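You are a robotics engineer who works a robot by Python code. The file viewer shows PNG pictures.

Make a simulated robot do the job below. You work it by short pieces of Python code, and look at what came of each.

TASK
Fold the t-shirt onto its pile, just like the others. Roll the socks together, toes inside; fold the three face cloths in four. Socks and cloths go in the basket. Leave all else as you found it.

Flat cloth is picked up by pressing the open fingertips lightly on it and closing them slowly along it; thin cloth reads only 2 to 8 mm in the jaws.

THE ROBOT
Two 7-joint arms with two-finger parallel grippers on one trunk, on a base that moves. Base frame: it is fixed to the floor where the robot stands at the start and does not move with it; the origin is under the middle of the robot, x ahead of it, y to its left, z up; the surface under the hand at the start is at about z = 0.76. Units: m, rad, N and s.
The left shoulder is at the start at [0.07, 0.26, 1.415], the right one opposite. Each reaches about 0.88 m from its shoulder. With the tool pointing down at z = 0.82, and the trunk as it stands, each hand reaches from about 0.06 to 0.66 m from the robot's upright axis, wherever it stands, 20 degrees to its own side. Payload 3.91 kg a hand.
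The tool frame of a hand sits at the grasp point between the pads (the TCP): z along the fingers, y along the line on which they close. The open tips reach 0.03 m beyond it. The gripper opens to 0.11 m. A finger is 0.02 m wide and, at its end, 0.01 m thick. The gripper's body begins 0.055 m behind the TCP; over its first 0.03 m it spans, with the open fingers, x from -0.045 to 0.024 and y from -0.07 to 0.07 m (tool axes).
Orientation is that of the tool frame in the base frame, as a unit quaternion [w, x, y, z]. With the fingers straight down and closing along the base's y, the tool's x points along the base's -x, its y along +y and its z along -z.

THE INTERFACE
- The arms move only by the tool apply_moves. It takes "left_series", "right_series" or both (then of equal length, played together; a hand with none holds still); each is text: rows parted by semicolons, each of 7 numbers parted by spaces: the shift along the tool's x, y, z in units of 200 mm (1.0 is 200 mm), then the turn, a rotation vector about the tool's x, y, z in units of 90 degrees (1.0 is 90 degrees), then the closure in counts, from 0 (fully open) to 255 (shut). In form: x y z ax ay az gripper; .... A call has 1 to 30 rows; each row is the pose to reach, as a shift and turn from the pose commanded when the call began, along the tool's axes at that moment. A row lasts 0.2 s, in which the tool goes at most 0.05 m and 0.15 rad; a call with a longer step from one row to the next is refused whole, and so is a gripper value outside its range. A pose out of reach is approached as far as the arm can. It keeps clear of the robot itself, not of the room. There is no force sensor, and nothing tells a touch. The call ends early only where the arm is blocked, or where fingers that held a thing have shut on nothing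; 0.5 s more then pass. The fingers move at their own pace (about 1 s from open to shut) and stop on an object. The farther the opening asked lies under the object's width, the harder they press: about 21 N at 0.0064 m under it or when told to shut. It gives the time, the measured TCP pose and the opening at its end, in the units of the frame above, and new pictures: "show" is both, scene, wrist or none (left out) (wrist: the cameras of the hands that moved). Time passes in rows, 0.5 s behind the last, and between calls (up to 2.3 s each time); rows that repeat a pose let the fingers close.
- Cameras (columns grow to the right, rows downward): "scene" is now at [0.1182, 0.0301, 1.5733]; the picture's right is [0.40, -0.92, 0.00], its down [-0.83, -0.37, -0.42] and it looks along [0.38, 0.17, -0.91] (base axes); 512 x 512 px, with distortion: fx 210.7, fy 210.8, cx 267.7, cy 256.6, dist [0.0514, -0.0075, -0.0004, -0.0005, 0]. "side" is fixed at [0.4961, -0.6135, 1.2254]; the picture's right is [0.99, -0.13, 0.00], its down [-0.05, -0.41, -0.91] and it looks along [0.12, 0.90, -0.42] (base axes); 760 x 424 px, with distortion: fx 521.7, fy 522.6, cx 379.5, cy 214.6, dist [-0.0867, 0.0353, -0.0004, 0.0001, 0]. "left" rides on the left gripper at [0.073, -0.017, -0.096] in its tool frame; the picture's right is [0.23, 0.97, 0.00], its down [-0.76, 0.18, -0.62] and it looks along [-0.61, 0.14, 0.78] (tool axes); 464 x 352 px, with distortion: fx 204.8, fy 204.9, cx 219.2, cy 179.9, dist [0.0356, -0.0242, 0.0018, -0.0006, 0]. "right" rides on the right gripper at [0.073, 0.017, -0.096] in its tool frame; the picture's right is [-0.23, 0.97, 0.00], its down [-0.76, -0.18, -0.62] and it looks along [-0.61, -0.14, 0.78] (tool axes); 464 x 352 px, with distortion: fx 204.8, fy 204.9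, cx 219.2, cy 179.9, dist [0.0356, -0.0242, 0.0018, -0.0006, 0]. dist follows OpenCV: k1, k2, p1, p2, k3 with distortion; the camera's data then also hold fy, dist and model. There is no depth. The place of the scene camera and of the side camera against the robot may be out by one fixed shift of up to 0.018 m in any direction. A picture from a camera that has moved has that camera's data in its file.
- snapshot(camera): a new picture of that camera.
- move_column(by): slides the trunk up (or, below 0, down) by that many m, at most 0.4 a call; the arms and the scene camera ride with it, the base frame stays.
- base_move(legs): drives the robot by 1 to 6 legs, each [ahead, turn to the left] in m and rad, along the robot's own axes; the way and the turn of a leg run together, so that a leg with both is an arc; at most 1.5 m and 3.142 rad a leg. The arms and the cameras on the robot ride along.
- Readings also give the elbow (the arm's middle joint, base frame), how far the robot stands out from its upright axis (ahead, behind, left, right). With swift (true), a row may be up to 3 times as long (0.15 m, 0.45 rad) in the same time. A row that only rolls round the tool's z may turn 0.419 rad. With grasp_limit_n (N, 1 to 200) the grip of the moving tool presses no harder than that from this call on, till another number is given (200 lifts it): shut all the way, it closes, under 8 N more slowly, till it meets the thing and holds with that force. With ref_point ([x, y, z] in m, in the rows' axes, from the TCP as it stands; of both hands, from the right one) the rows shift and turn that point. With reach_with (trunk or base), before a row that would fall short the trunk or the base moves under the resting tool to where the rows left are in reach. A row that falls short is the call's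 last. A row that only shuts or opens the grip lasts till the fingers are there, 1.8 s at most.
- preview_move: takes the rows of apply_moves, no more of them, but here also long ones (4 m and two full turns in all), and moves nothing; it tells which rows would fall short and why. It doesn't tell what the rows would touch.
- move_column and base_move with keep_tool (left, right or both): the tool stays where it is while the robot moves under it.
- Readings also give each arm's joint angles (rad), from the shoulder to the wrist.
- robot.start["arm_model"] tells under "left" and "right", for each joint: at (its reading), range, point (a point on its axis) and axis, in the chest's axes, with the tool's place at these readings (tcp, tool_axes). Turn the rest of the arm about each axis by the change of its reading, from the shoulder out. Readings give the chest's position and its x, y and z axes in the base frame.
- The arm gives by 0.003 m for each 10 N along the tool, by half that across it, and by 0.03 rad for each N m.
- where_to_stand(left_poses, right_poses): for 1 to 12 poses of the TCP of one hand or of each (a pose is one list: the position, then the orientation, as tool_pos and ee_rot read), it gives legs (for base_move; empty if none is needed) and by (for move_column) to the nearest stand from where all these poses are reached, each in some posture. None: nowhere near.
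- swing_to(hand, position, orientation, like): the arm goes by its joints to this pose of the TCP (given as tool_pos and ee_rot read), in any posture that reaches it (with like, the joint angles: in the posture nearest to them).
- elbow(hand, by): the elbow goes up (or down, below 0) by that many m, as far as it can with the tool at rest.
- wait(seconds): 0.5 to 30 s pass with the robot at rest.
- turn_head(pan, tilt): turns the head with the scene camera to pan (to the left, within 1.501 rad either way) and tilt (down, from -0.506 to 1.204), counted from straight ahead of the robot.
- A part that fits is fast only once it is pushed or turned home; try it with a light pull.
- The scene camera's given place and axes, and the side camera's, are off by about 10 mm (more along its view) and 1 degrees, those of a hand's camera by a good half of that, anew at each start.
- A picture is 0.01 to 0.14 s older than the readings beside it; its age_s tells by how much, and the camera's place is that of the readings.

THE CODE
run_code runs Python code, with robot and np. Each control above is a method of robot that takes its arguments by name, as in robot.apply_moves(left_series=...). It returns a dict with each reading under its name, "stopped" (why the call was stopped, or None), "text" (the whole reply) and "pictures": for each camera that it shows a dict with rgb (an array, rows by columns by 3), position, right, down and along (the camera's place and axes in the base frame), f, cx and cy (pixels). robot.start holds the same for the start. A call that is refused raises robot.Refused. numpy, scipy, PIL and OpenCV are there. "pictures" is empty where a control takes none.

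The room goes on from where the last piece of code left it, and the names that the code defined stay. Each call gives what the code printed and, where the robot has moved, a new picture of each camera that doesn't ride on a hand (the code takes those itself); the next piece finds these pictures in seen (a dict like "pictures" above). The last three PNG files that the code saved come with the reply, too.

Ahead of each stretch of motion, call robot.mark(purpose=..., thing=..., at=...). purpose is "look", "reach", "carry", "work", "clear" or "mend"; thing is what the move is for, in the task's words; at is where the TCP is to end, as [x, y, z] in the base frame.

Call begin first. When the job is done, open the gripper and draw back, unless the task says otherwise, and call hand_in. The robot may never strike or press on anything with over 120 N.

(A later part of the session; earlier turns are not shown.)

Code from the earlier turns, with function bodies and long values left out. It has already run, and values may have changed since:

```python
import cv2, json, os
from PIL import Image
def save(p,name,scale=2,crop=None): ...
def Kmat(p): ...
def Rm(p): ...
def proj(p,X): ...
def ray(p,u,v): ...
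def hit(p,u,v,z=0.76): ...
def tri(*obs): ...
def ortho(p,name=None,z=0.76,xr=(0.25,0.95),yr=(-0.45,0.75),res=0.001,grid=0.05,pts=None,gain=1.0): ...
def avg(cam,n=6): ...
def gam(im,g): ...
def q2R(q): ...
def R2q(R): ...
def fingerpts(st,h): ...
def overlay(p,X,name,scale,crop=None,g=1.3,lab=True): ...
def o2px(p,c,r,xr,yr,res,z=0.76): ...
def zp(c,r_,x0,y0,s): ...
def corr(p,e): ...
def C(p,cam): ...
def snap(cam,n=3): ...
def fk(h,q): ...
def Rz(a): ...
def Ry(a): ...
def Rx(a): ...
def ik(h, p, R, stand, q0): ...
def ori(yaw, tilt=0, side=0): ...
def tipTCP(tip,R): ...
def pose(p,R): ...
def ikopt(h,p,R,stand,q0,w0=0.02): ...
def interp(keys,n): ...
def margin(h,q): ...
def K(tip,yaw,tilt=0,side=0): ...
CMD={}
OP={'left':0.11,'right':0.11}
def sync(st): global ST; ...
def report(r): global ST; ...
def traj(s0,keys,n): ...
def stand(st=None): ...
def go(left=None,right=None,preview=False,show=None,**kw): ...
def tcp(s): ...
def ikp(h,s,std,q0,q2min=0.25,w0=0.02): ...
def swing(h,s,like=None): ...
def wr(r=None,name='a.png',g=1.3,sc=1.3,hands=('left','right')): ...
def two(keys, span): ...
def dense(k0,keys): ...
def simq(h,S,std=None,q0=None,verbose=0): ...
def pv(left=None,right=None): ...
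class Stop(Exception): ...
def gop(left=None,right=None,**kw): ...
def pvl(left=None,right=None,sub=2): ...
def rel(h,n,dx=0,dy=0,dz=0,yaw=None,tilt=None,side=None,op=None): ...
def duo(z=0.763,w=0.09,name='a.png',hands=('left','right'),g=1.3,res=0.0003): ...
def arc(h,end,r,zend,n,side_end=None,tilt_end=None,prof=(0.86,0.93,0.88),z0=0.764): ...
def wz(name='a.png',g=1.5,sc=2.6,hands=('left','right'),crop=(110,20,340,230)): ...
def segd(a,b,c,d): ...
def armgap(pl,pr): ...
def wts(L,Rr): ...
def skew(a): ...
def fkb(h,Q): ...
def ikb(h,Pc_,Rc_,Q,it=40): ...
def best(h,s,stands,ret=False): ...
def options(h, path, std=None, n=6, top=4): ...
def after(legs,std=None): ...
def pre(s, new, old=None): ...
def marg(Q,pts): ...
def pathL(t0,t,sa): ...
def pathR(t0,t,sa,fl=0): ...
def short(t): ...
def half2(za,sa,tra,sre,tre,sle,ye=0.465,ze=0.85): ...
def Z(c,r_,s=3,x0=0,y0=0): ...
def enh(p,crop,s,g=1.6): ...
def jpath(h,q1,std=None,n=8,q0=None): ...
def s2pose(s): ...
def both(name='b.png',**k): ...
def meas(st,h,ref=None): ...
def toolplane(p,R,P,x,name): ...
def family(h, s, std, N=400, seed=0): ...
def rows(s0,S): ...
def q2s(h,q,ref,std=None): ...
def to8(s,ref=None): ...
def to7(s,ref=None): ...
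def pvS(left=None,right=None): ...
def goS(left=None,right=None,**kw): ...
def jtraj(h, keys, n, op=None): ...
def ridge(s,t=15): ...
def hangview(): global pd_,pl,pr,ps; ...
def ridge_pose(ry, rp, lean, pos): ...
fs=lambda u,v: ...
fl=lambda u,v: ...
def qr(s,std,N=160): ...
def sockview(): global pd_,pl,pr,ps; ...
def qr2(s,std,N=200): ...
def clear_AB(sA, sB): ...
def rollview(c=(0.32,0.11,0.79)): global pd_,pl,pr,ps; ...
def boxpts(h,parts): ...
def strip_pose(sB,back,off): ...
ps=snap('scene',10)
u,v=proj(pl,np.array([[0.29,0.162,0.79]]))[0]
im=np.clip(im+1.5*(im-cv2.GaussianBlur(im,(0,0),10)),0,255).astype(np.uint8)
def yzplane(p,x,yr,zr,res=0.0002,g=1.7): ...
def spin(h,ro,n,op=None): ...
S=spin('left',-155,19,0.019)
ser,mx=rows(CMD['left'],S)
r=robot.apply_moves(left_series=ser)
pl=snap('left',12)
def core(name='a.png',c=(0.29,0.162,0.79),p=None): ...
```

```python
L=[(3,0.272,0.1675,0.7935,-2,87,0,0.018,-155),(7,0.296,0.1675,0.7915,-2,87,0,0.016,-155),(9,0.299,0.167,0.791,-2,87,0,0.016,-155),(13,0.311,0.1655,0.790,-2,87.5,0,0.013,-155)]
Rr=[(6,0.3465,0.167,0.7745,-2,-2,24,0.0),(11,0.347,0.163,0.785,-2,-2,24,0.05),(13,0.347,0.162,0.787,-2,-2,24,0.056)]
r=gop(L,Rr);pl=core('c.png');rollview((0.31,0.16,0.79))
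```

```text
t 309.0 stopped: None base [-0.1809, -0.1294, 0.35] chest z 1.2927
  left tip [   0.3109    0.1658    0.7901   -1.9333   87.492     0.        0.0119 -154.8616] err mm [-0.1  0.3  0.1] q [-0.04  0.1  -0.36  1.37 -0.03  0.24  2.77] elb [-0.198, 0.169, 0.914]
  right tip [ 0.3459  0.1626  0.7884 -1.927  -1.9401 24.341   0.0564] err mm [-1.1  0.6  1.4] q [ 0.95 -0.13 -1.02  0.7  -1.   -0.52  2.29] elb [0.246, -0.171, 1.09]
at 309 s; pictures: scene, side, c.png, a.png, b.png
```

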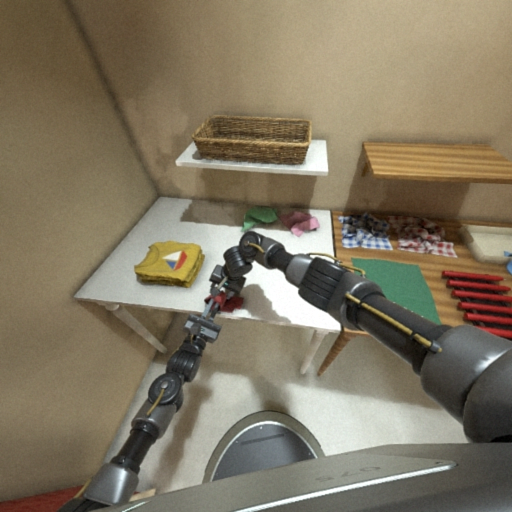

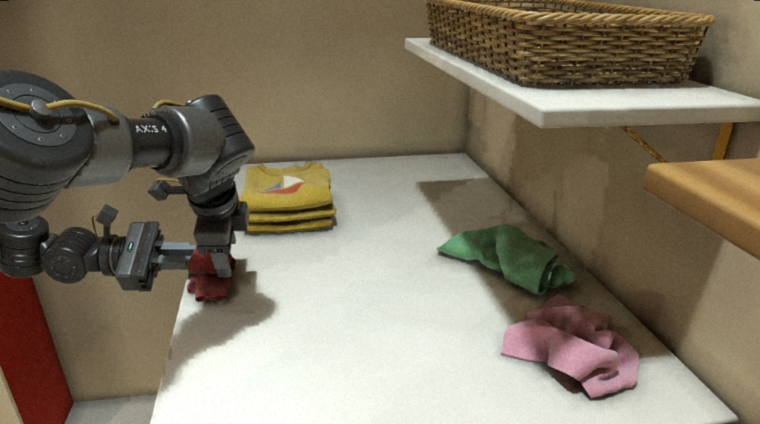

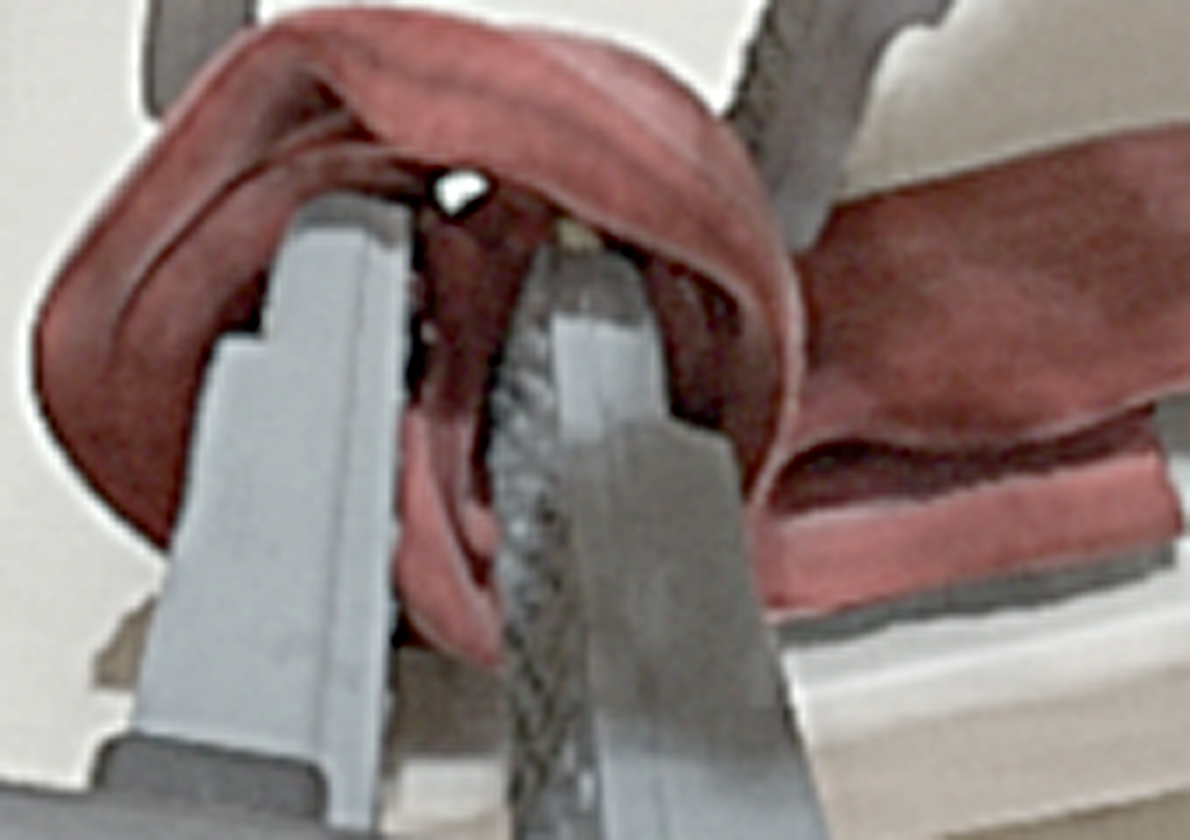

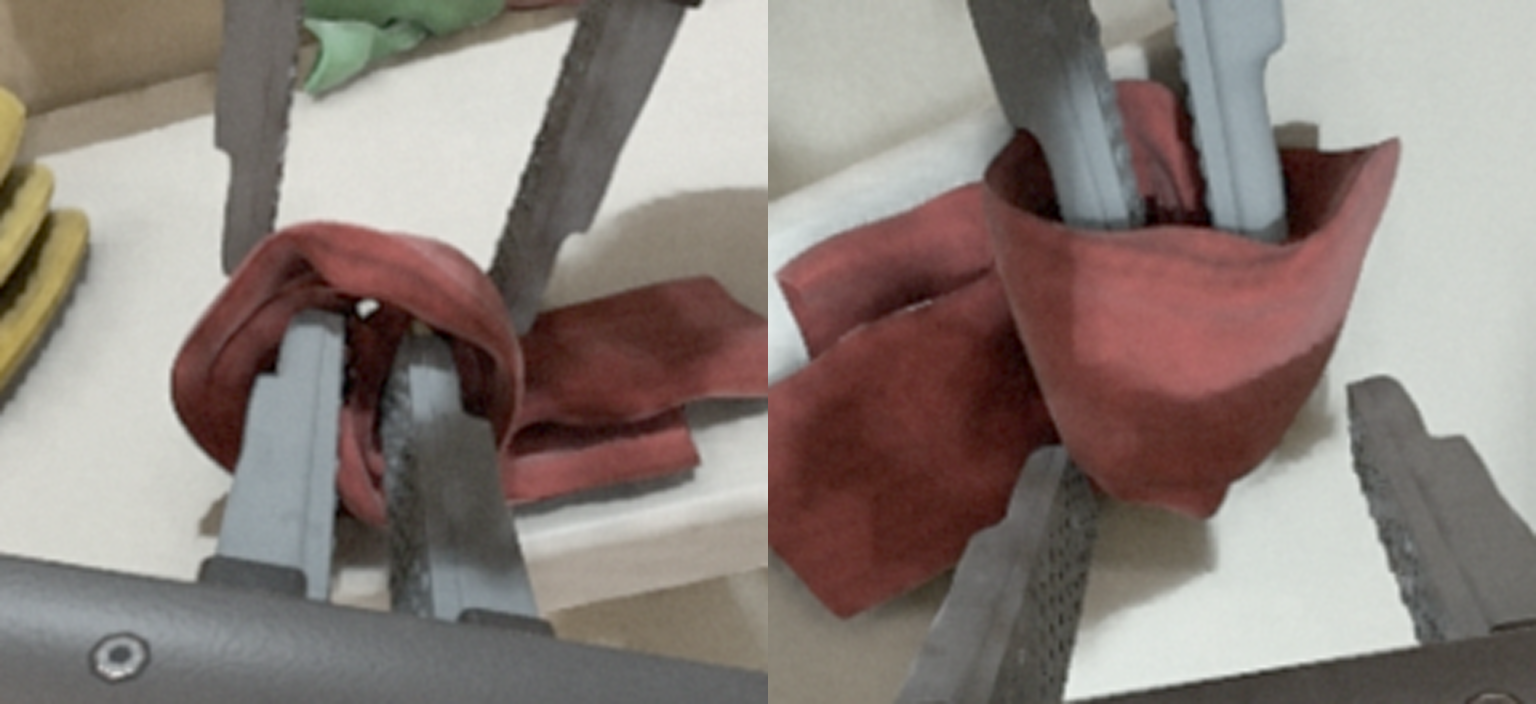

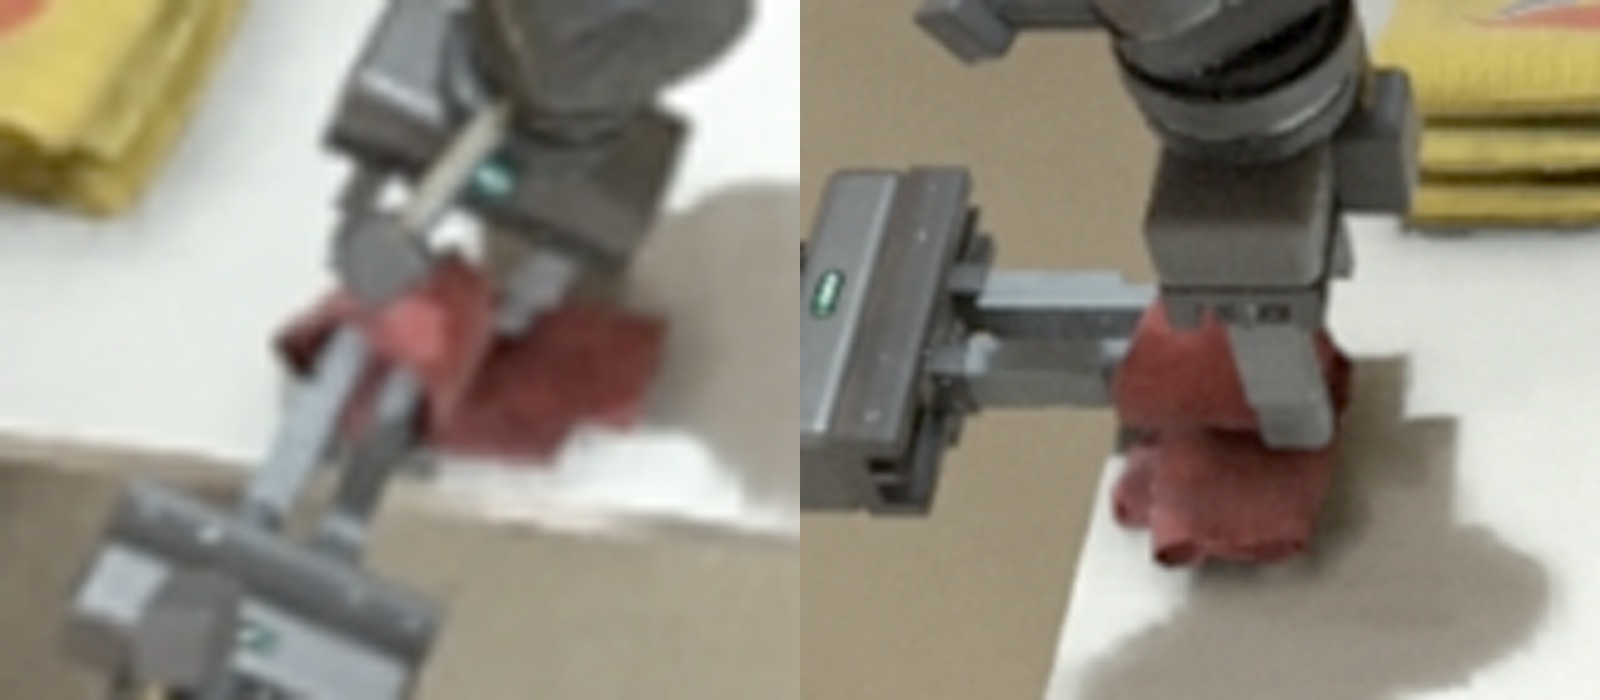

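```python
import inspect
print(CMD)
rollview([0.315,0.165,0.79])
```

```text
{'left': array([   0.311 ,    0.1655,    0.79  ,   -2.    ,   87.5   ,    0.    ,    0.013 , -155.    ]), 'right': array([ 0.347,  0.162,  0.787, -2.   , -2.   , 24.   ,  0.056])}
at 309 s; pictures: a.png, b.png
```

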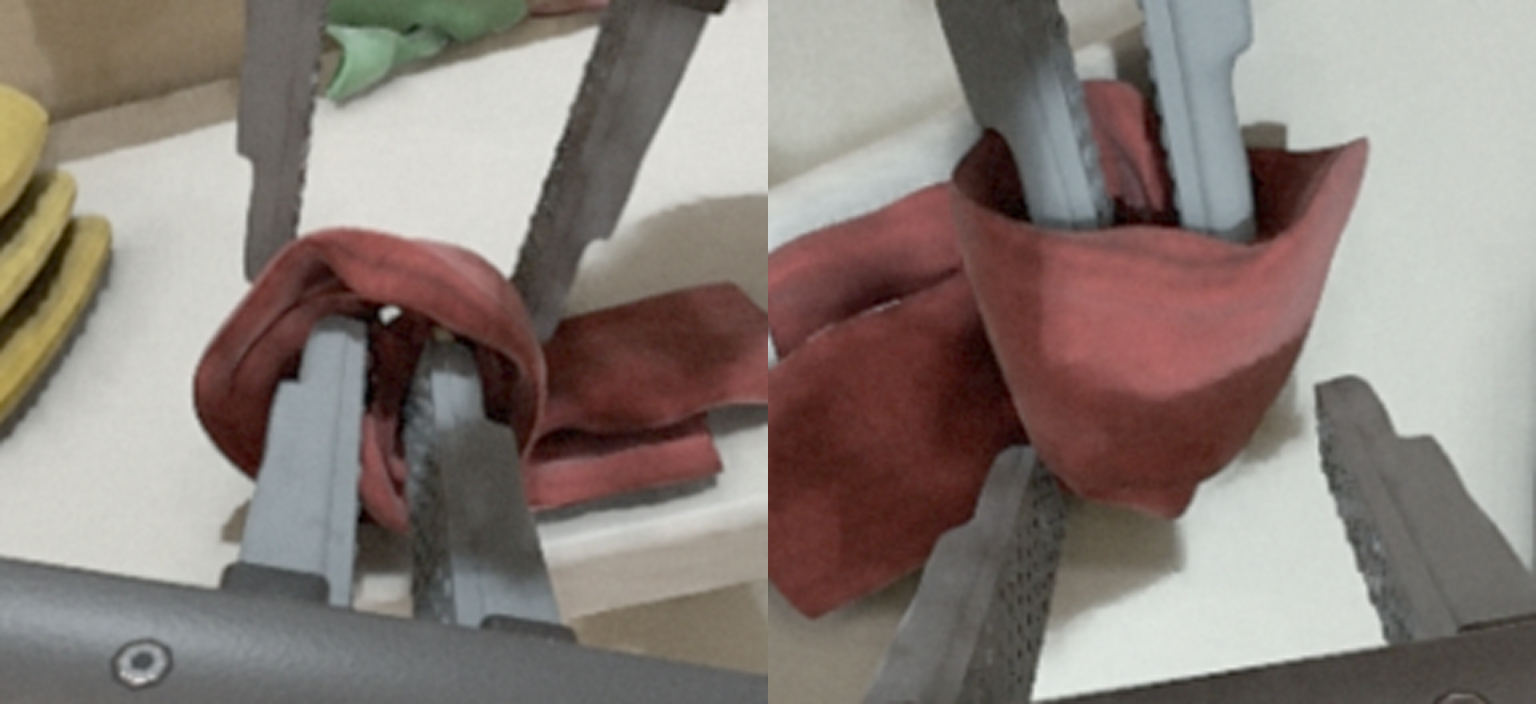

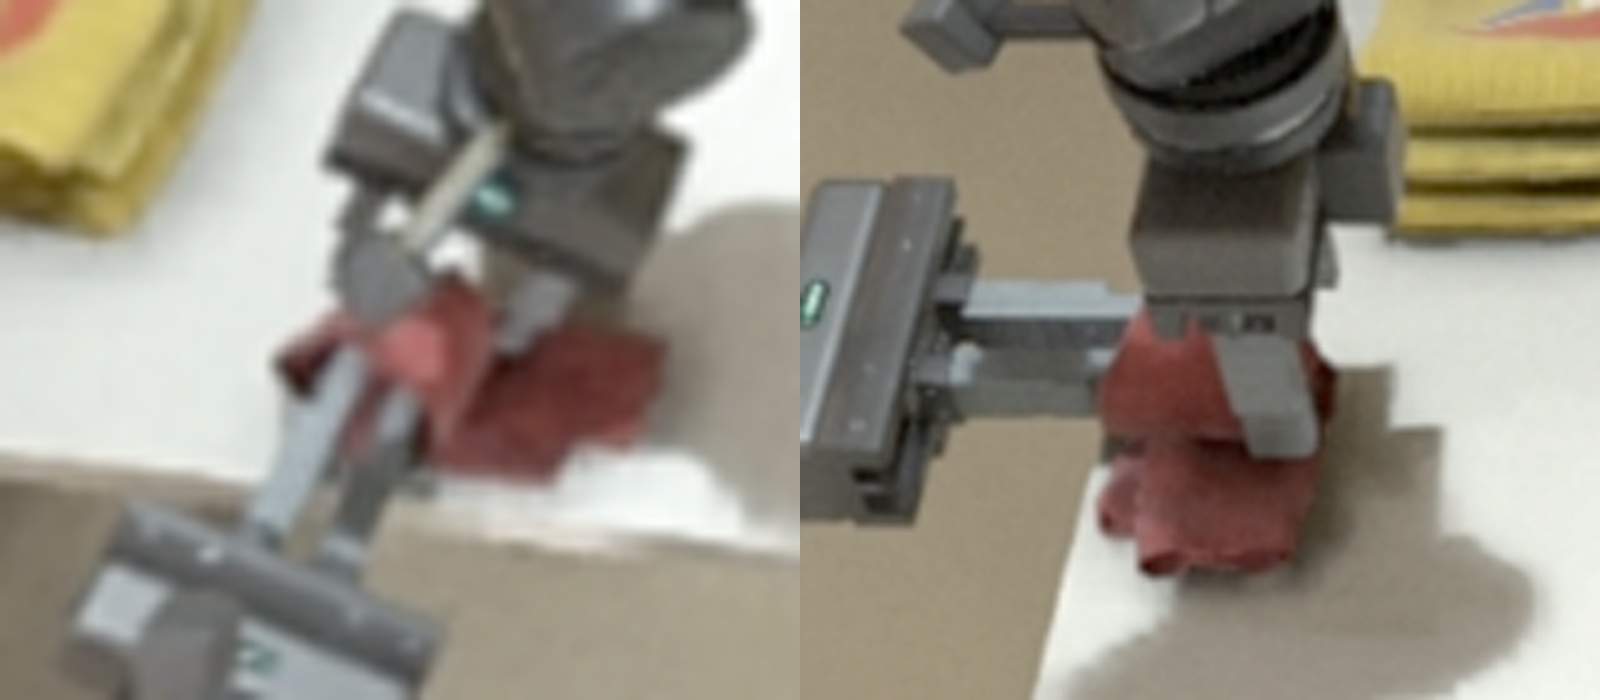

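```python
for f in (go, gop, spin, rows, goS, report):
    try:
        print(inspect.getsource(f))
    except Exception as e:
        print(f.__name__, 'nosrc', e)
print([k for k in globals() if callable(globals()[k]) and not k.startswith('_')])
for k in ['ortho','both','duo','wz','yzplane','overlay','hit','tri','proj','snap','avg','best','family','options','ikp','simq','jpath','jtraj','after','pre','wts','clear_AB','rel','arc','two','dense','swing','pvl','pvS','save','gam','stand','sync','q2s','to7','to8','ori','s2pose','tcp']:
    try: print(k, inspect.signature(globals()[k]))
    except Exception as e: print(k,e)
core('a.png',(0.30,0.165,0.79))
```

```text
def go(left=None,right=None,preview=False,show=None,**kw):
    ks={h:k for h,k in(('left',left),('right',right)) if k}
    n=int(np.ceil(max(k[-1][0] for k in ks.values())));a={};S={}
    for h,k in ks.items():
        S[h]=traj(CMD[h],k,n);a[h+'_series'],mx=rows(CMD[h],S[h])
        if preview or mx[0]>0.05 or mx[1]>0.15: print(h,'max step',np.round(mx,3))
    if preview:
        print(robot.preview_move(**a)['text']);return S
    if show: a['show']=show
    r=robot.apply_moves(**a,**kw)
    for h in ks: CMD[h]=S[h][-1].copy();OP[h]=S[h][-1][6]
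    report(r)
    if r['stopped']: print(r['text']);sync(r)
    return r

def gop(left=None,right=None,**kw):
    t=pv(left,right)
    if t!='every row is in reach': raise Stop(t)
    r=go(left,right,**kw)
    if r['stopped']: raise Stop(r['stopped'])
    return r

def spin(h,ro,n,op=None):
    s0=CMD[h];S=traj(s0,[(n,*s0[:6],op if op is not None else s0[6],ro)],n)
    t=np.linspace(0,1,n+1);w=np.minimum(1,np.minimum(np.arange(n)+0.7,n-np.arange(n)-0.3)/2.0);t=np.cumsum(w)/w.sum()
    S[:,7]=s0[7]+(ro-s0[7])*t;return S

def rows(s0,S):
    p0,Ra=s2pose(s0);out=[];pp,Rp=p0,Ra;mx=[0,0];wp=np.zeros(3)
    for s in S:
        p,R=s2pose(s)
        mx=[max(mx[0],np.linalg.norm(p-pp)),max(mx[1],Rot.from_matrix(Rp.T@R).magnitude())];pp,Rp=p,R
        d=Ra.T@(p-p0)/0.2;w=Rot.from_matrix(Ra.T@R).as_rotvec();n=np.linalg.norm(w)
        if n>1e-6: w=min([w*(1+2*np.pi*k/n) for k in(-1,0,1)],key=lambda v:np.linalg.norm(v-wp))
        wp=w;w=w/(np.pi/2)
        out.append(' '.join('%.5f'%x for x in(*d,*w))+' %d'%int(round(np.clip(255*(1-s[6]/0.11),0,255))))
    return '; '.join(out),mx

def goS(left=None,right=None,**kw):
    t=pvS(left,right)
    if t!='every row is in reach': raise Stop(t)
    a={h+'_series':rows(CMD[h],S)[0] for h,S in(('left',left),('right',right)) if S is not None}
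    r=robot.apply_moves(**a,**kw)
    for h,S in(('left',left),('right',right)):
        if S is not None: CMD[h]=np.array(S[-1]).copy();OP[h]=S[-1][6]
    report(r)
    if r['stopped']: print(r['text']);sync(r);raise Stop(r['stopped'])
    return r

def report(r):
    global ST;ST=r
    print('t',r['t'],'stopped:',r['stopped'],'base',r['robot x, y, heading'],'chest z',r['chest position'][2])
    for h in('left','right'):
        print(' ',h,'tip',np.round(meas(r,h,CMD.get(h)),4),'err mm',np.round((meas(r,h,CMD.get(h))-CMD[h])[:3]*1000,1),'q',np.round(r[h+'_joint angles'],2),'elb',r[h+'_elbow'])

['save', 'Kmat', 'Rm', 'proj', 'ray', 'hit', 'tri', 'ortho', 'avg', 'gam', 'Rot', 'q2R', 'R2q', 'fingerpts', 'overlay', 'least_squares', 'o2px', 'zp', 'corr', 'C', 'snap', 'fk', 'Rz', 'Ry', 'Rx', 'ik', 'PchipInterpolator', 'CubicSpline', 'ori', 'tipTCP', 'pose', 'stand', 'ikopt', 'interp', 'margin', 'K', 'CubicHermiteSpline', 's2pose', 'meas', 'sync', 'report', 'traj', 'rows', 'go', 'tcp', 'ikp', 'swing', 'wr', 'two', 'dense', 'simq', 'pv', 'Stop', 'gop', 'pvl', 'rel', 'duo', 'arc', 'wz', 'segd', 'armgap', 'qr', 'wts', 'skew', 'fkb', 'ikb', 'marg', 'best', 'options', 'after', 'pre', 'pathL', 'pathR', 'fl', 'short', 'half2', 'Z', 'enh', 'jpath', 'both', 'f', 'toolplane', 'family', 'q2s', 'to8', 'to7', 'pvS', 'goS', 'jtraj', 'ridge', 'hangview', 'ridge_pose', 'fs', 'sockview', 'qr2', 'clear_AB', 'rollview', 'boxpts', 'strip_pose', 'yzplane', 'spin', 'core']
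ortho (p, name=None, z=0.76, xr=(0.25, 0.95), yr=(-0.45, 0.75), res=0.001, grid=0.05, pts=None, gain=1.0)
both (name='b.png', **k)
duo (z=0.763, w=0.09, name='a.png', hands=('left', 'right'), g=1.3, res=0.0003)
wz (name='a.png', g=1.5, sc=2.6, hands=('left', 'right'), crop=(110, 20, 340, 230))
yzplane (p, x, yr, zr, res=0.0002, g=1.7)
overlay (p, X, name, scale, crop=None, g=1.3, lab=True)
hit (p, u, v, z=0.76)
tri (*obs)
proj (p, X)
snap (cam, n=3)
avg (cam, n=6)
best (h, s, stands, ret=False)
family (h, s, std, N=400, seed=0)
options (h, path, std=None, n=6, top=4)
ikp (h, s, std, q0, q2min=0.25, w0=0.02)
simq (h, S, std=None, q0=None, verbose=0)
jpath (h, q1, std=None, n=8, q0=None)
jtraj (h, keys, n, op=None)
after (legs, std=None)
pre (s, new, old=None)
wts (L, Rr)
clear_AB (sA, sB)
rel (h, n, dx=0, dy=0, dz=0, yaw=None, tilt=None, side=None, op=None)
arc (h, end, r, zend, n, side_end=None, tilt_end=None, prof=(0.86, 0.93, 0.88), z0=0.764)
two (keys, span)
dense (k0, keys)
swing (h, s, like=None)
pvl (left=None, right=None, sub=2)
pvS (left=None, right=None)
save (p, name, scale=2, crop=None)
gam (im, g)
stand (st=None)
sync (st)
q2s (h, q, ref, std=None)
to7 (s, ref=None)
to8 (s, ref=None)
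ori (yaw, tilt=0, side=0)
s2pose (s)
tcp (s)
at 309 s; pictures: a.png
```

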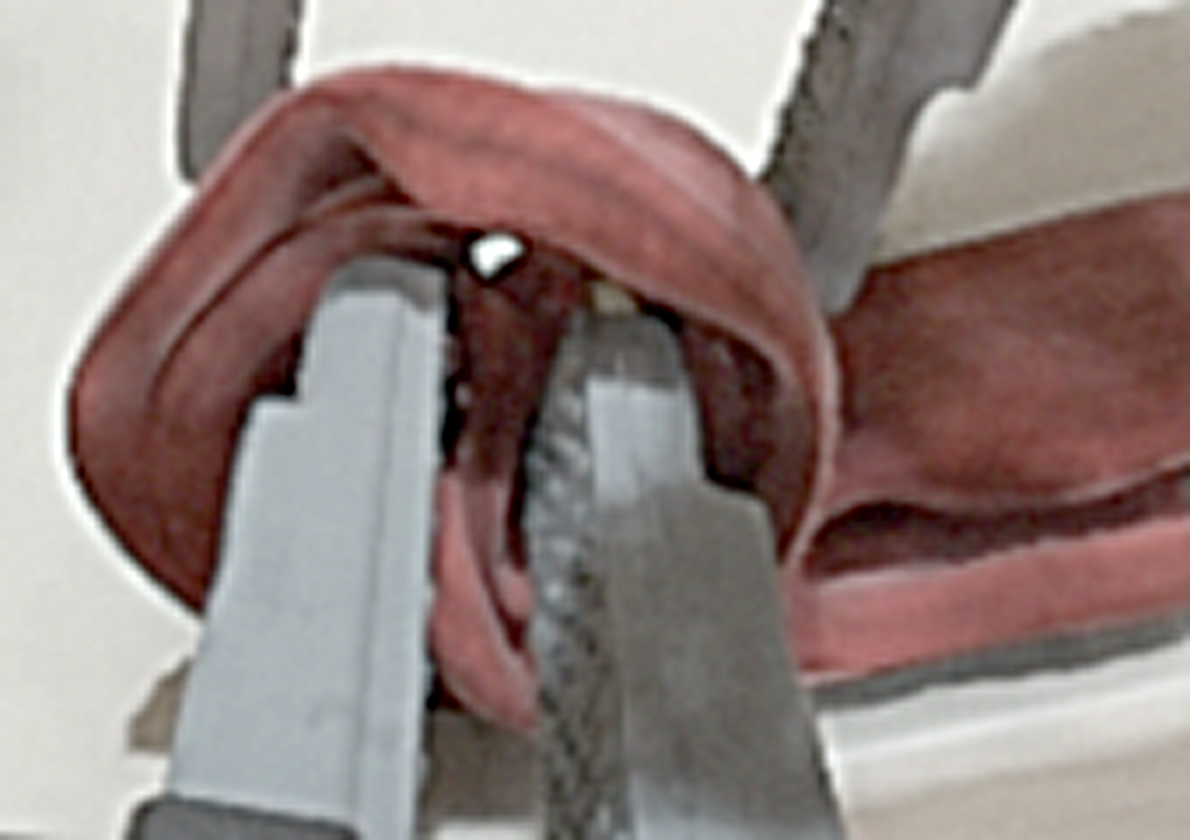

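```python
robot.mark(purpose='reach',thing='socks (toes inside the roll)',at=tcp([0.312,0.166,0.787,-2,87.5,0,0,-155]))
r=gop(left=[(2,0.312,0.166,0.787,-2,87.5,0,0.012,-155),(5,0.312,0.166,0.787,-2,87.5,0,0.0,-155)])
print(r['left_opening'] if 'left_opening' in r else [k for k in r])
rollview([0.315,0.165,0.79]);core('c.png',(0.30,0.165,0.79))
```

```text
t 311.4 stopped: None base [-0.1809, -0.1294, 0.35] chest z 1.2927
  left tip [   0.3123    0.1664    0.787    -1.996    87.3984    0.        0.0033 -154.9613] err mm [0.3 0.4 0. ] q [-0.04  0.1  -0.35  1.35 -0.03  0.24  2.77] elb [-0.196, 0.169, 0.914]
  right tip [ 0.346   0.1626  0.7882 -1.927  -1.9401 24.341   0.0564] err mm [-1.   0.6  1.2] q [ 0.95 -0.13 -1.03  0.7  -1.   -0.52  2.29] elb [0.246, -0.171, 1.09]
0.0033
at 311 s; pictures: scene, side, a.png, b.png, c.png
```

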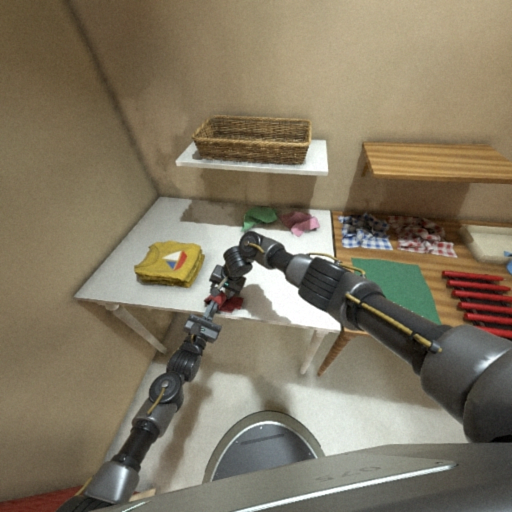

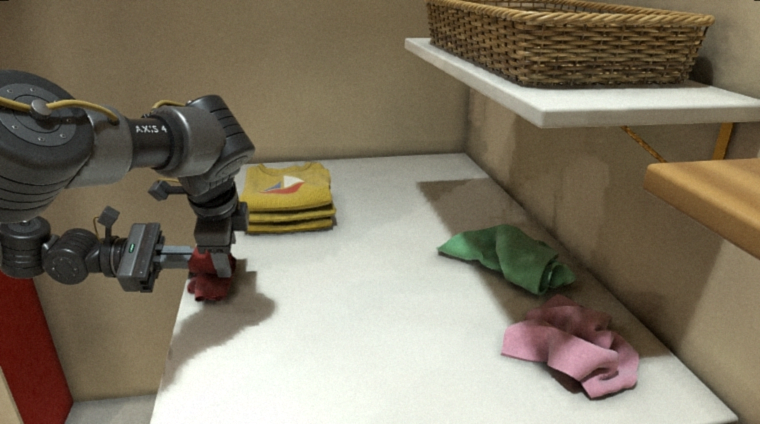

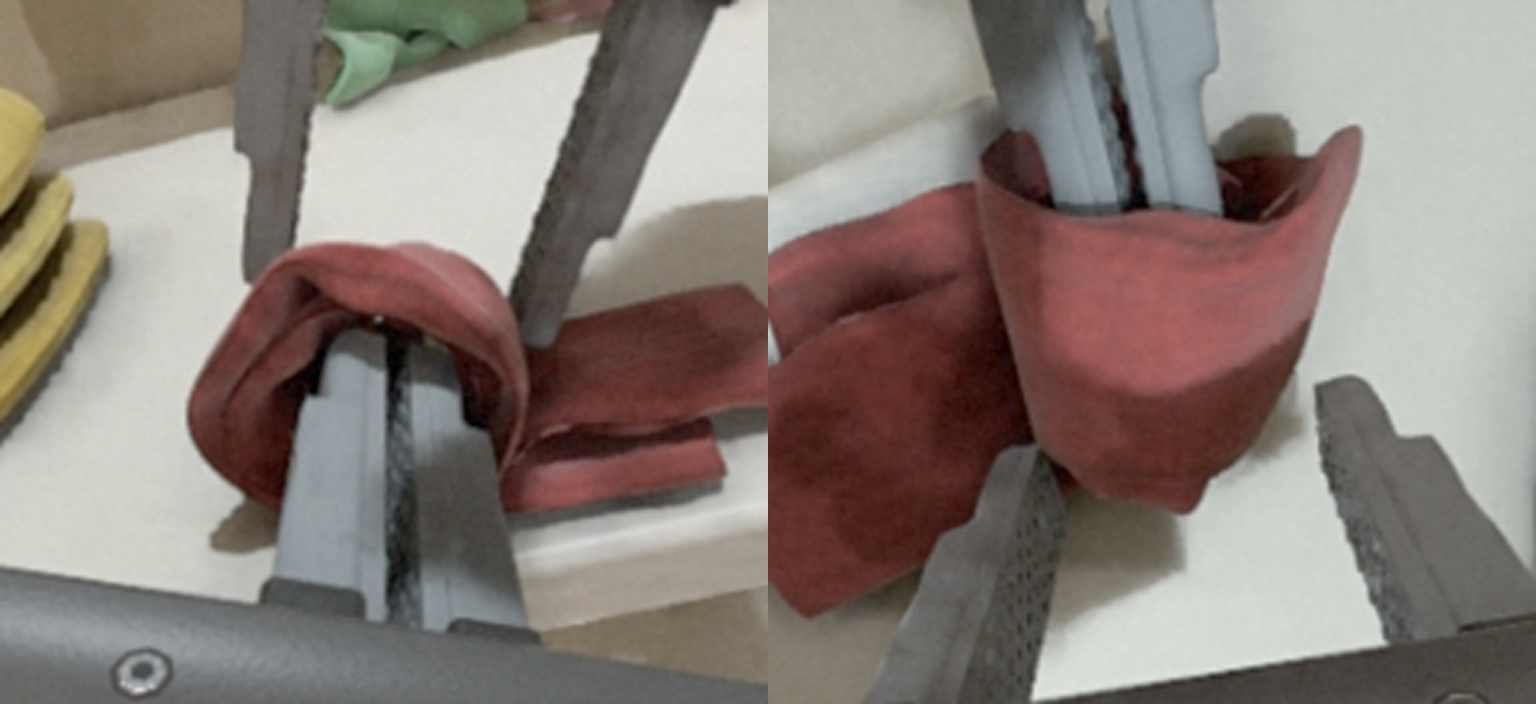

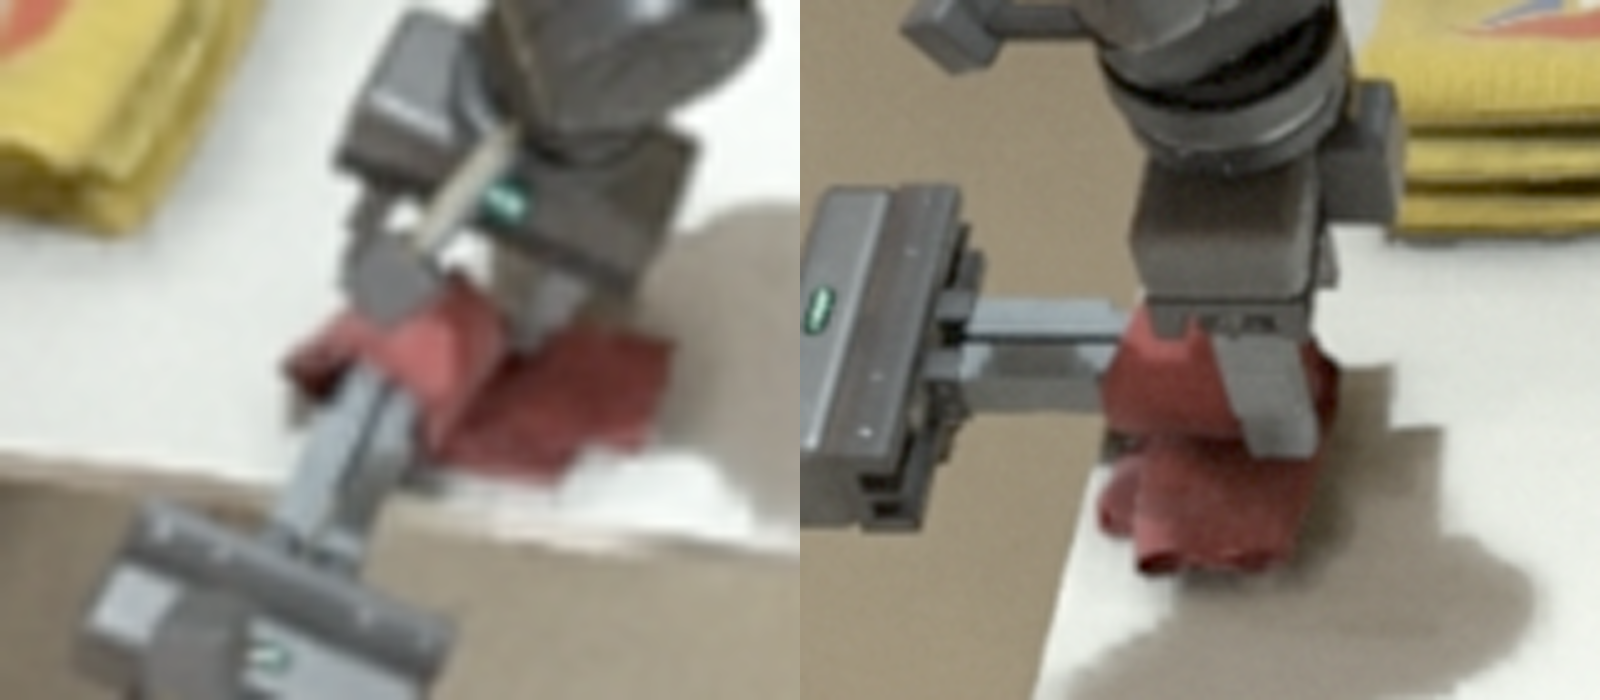

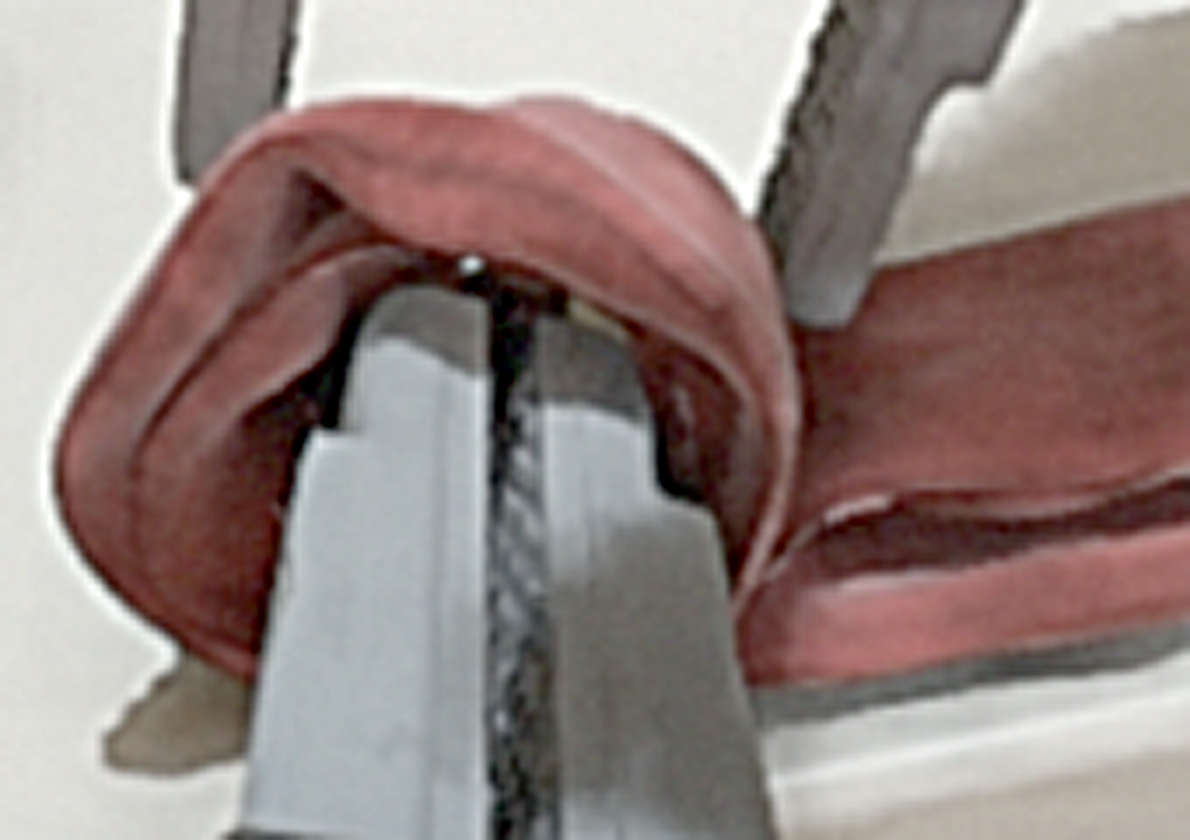

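```python
sA=np.array([0.321,0.161,0.7845,-2,-3,24,0.085])
for ro in range(-155,200,25):
    print(ro, np.round(clear_AB(sA,np.array([0.312,0.166,0.788,-2,87.5,0,0.0,ro])),3) , end='; ')
print()
print(pv(right=[(3,0.345,0.162,0.792,-2,-2,24,0.085),(6,0.323,0.161,0.794,-2,-3,24,0.085),(9,*sA)]))
pr=snap('right');pl=snap('left')
p,R=s2pose(sA)
tipc=p+R[:,2]*0.03
pts=[tipc+R[:,1]*sg*d+R[:,0]*e for sg in(-1,1) for d in(0.0425,0.0525) for e in(-0.01,0.01)]
print(np.round(pts,4))
overlay(pr,np.array(pts),'a.png',3,crop=(80,0,400,260))
overlay(pl,np.array(pts),'b.png',3,crop=(80,0,400,260))
```

```text
-155 0.023; -130 0.021; -105 0.036; -80 0.031; -55 0.028; -30 0.022; -5 0.042; 20 0.059; 45 0.041; 70 0.023; 95 0.026; 120 0.033; 145 0.033; 170 0.034; 195 0.023; 
every row is in reach
[[0.3287 0.1219 0.7667]
 [0.3088 0.1226 0.7678]
 [0.3282 0.1128 0.7627]
 [0.3082 0.1135 0.7637]
 [0.3332 0.1994 0.8012]
 [0.3133 0.2001 0.8023]
 [0.3338 0.2085 0.8053]
 [0.3138 0.2092 0.8063]]
at 311 s; pictures: scene, side, a.png, b.png
```

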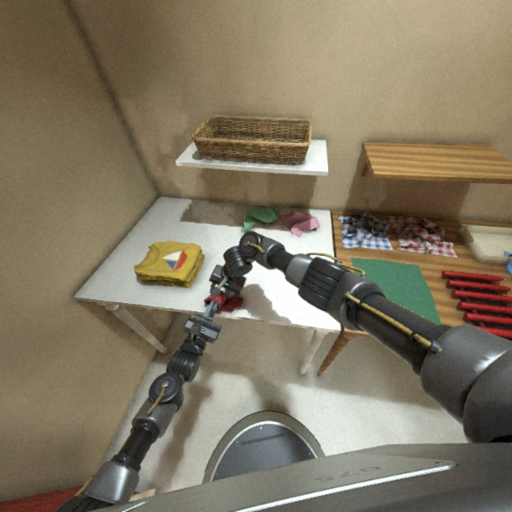

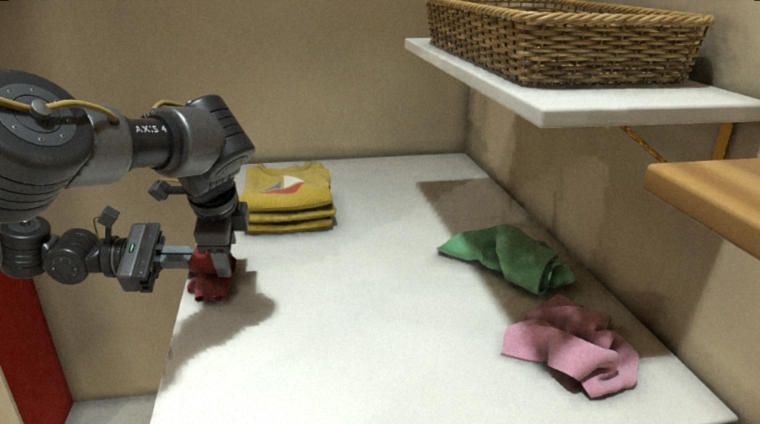

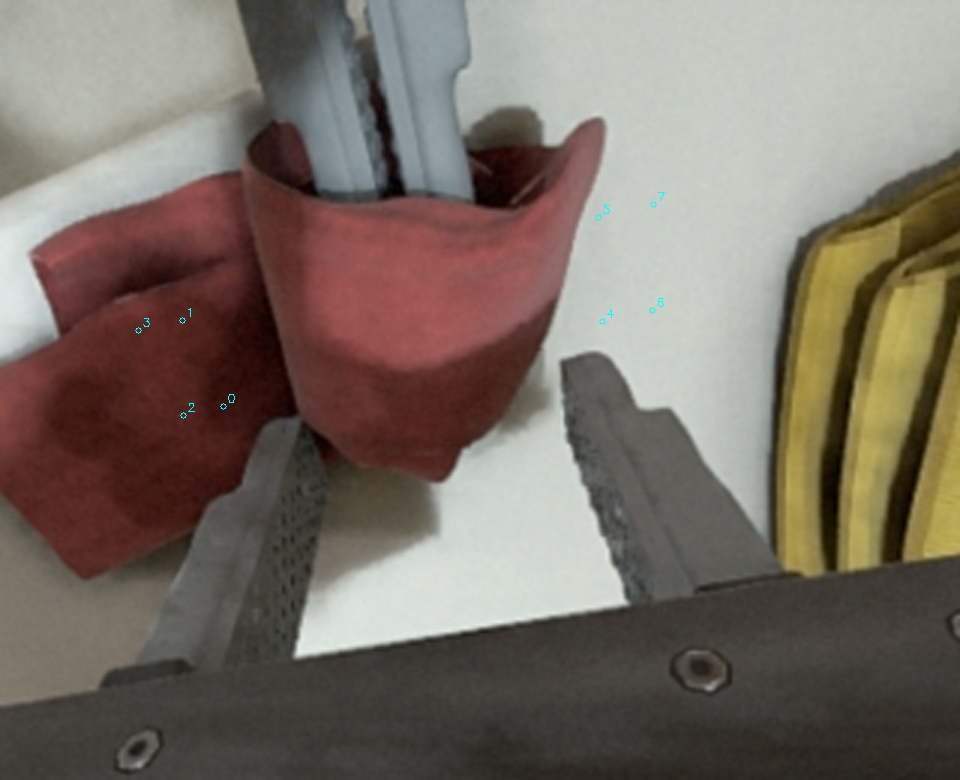

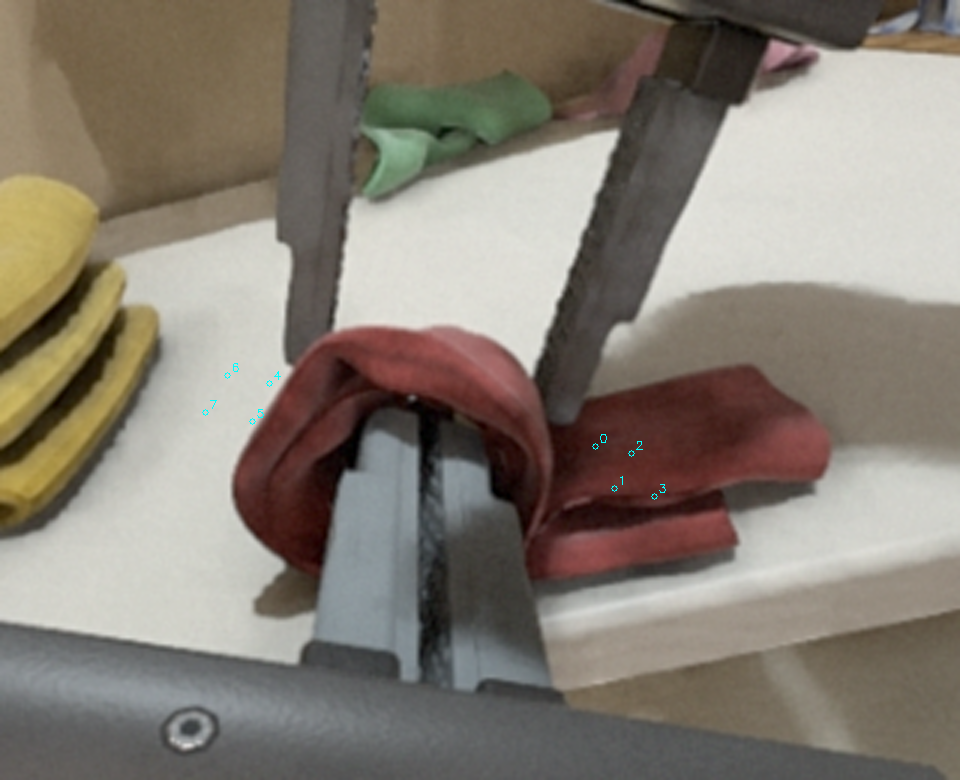

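```python
sA[2]=0.7855
robot.mark(purpose='work',thing='socks (pin the cuffs and wind the roll tighter)',at=tcp(sA))
r=gop(right=[(2,0.343,0.162,0.795,-2,-2,24,0.080),(4,0.325,0.161,0.796,-2,-3,24,0.085),(7,*sA)],
      left=[(6,0.312,0.166,0.787,-2,87.5,0,0.0,-155),(10,0.312,0.165,0.789,-2,87.5,0,0.0,-133),(14,0.312,0.163,0.789,-2,87.5,0,0.0,-103),(17,0.312,0.162,0.789,-2,87.5,0,0.0,-85)])
print(r['left_opening'])
rollview([0.315,0.165,0.79]);core('c.png',(0.30,0.165,0.79))
```

```text
t 315.4 stopped: None base [-0.1809, -0.1294, 0.35] chest z 1.2922
  left tip [  0.3113   0.1622   0.7893  -2.0705  87.3908   0.       0.0033 -85.2323] err mm [-0.7  0.2  0.3] q [ 0.03  0.23 -0.66  1.36  0.27  0.22  1.77] elb [-0.189, 0.214, 0.92]
  right tip [ 0.3199  0.1615  0.7872 -2.1025 -2.7888 23.9622  0.086 ] err mm [-1.1  0.5  1.7] q [ 0.9  -0.11 -1.01  0.82 -1.04 -0.59  2.37] elb [0.24, -0.181, 1.074]
0.0033
at 316 s; pictures: scene, side, a.png, b.png, c.png
```

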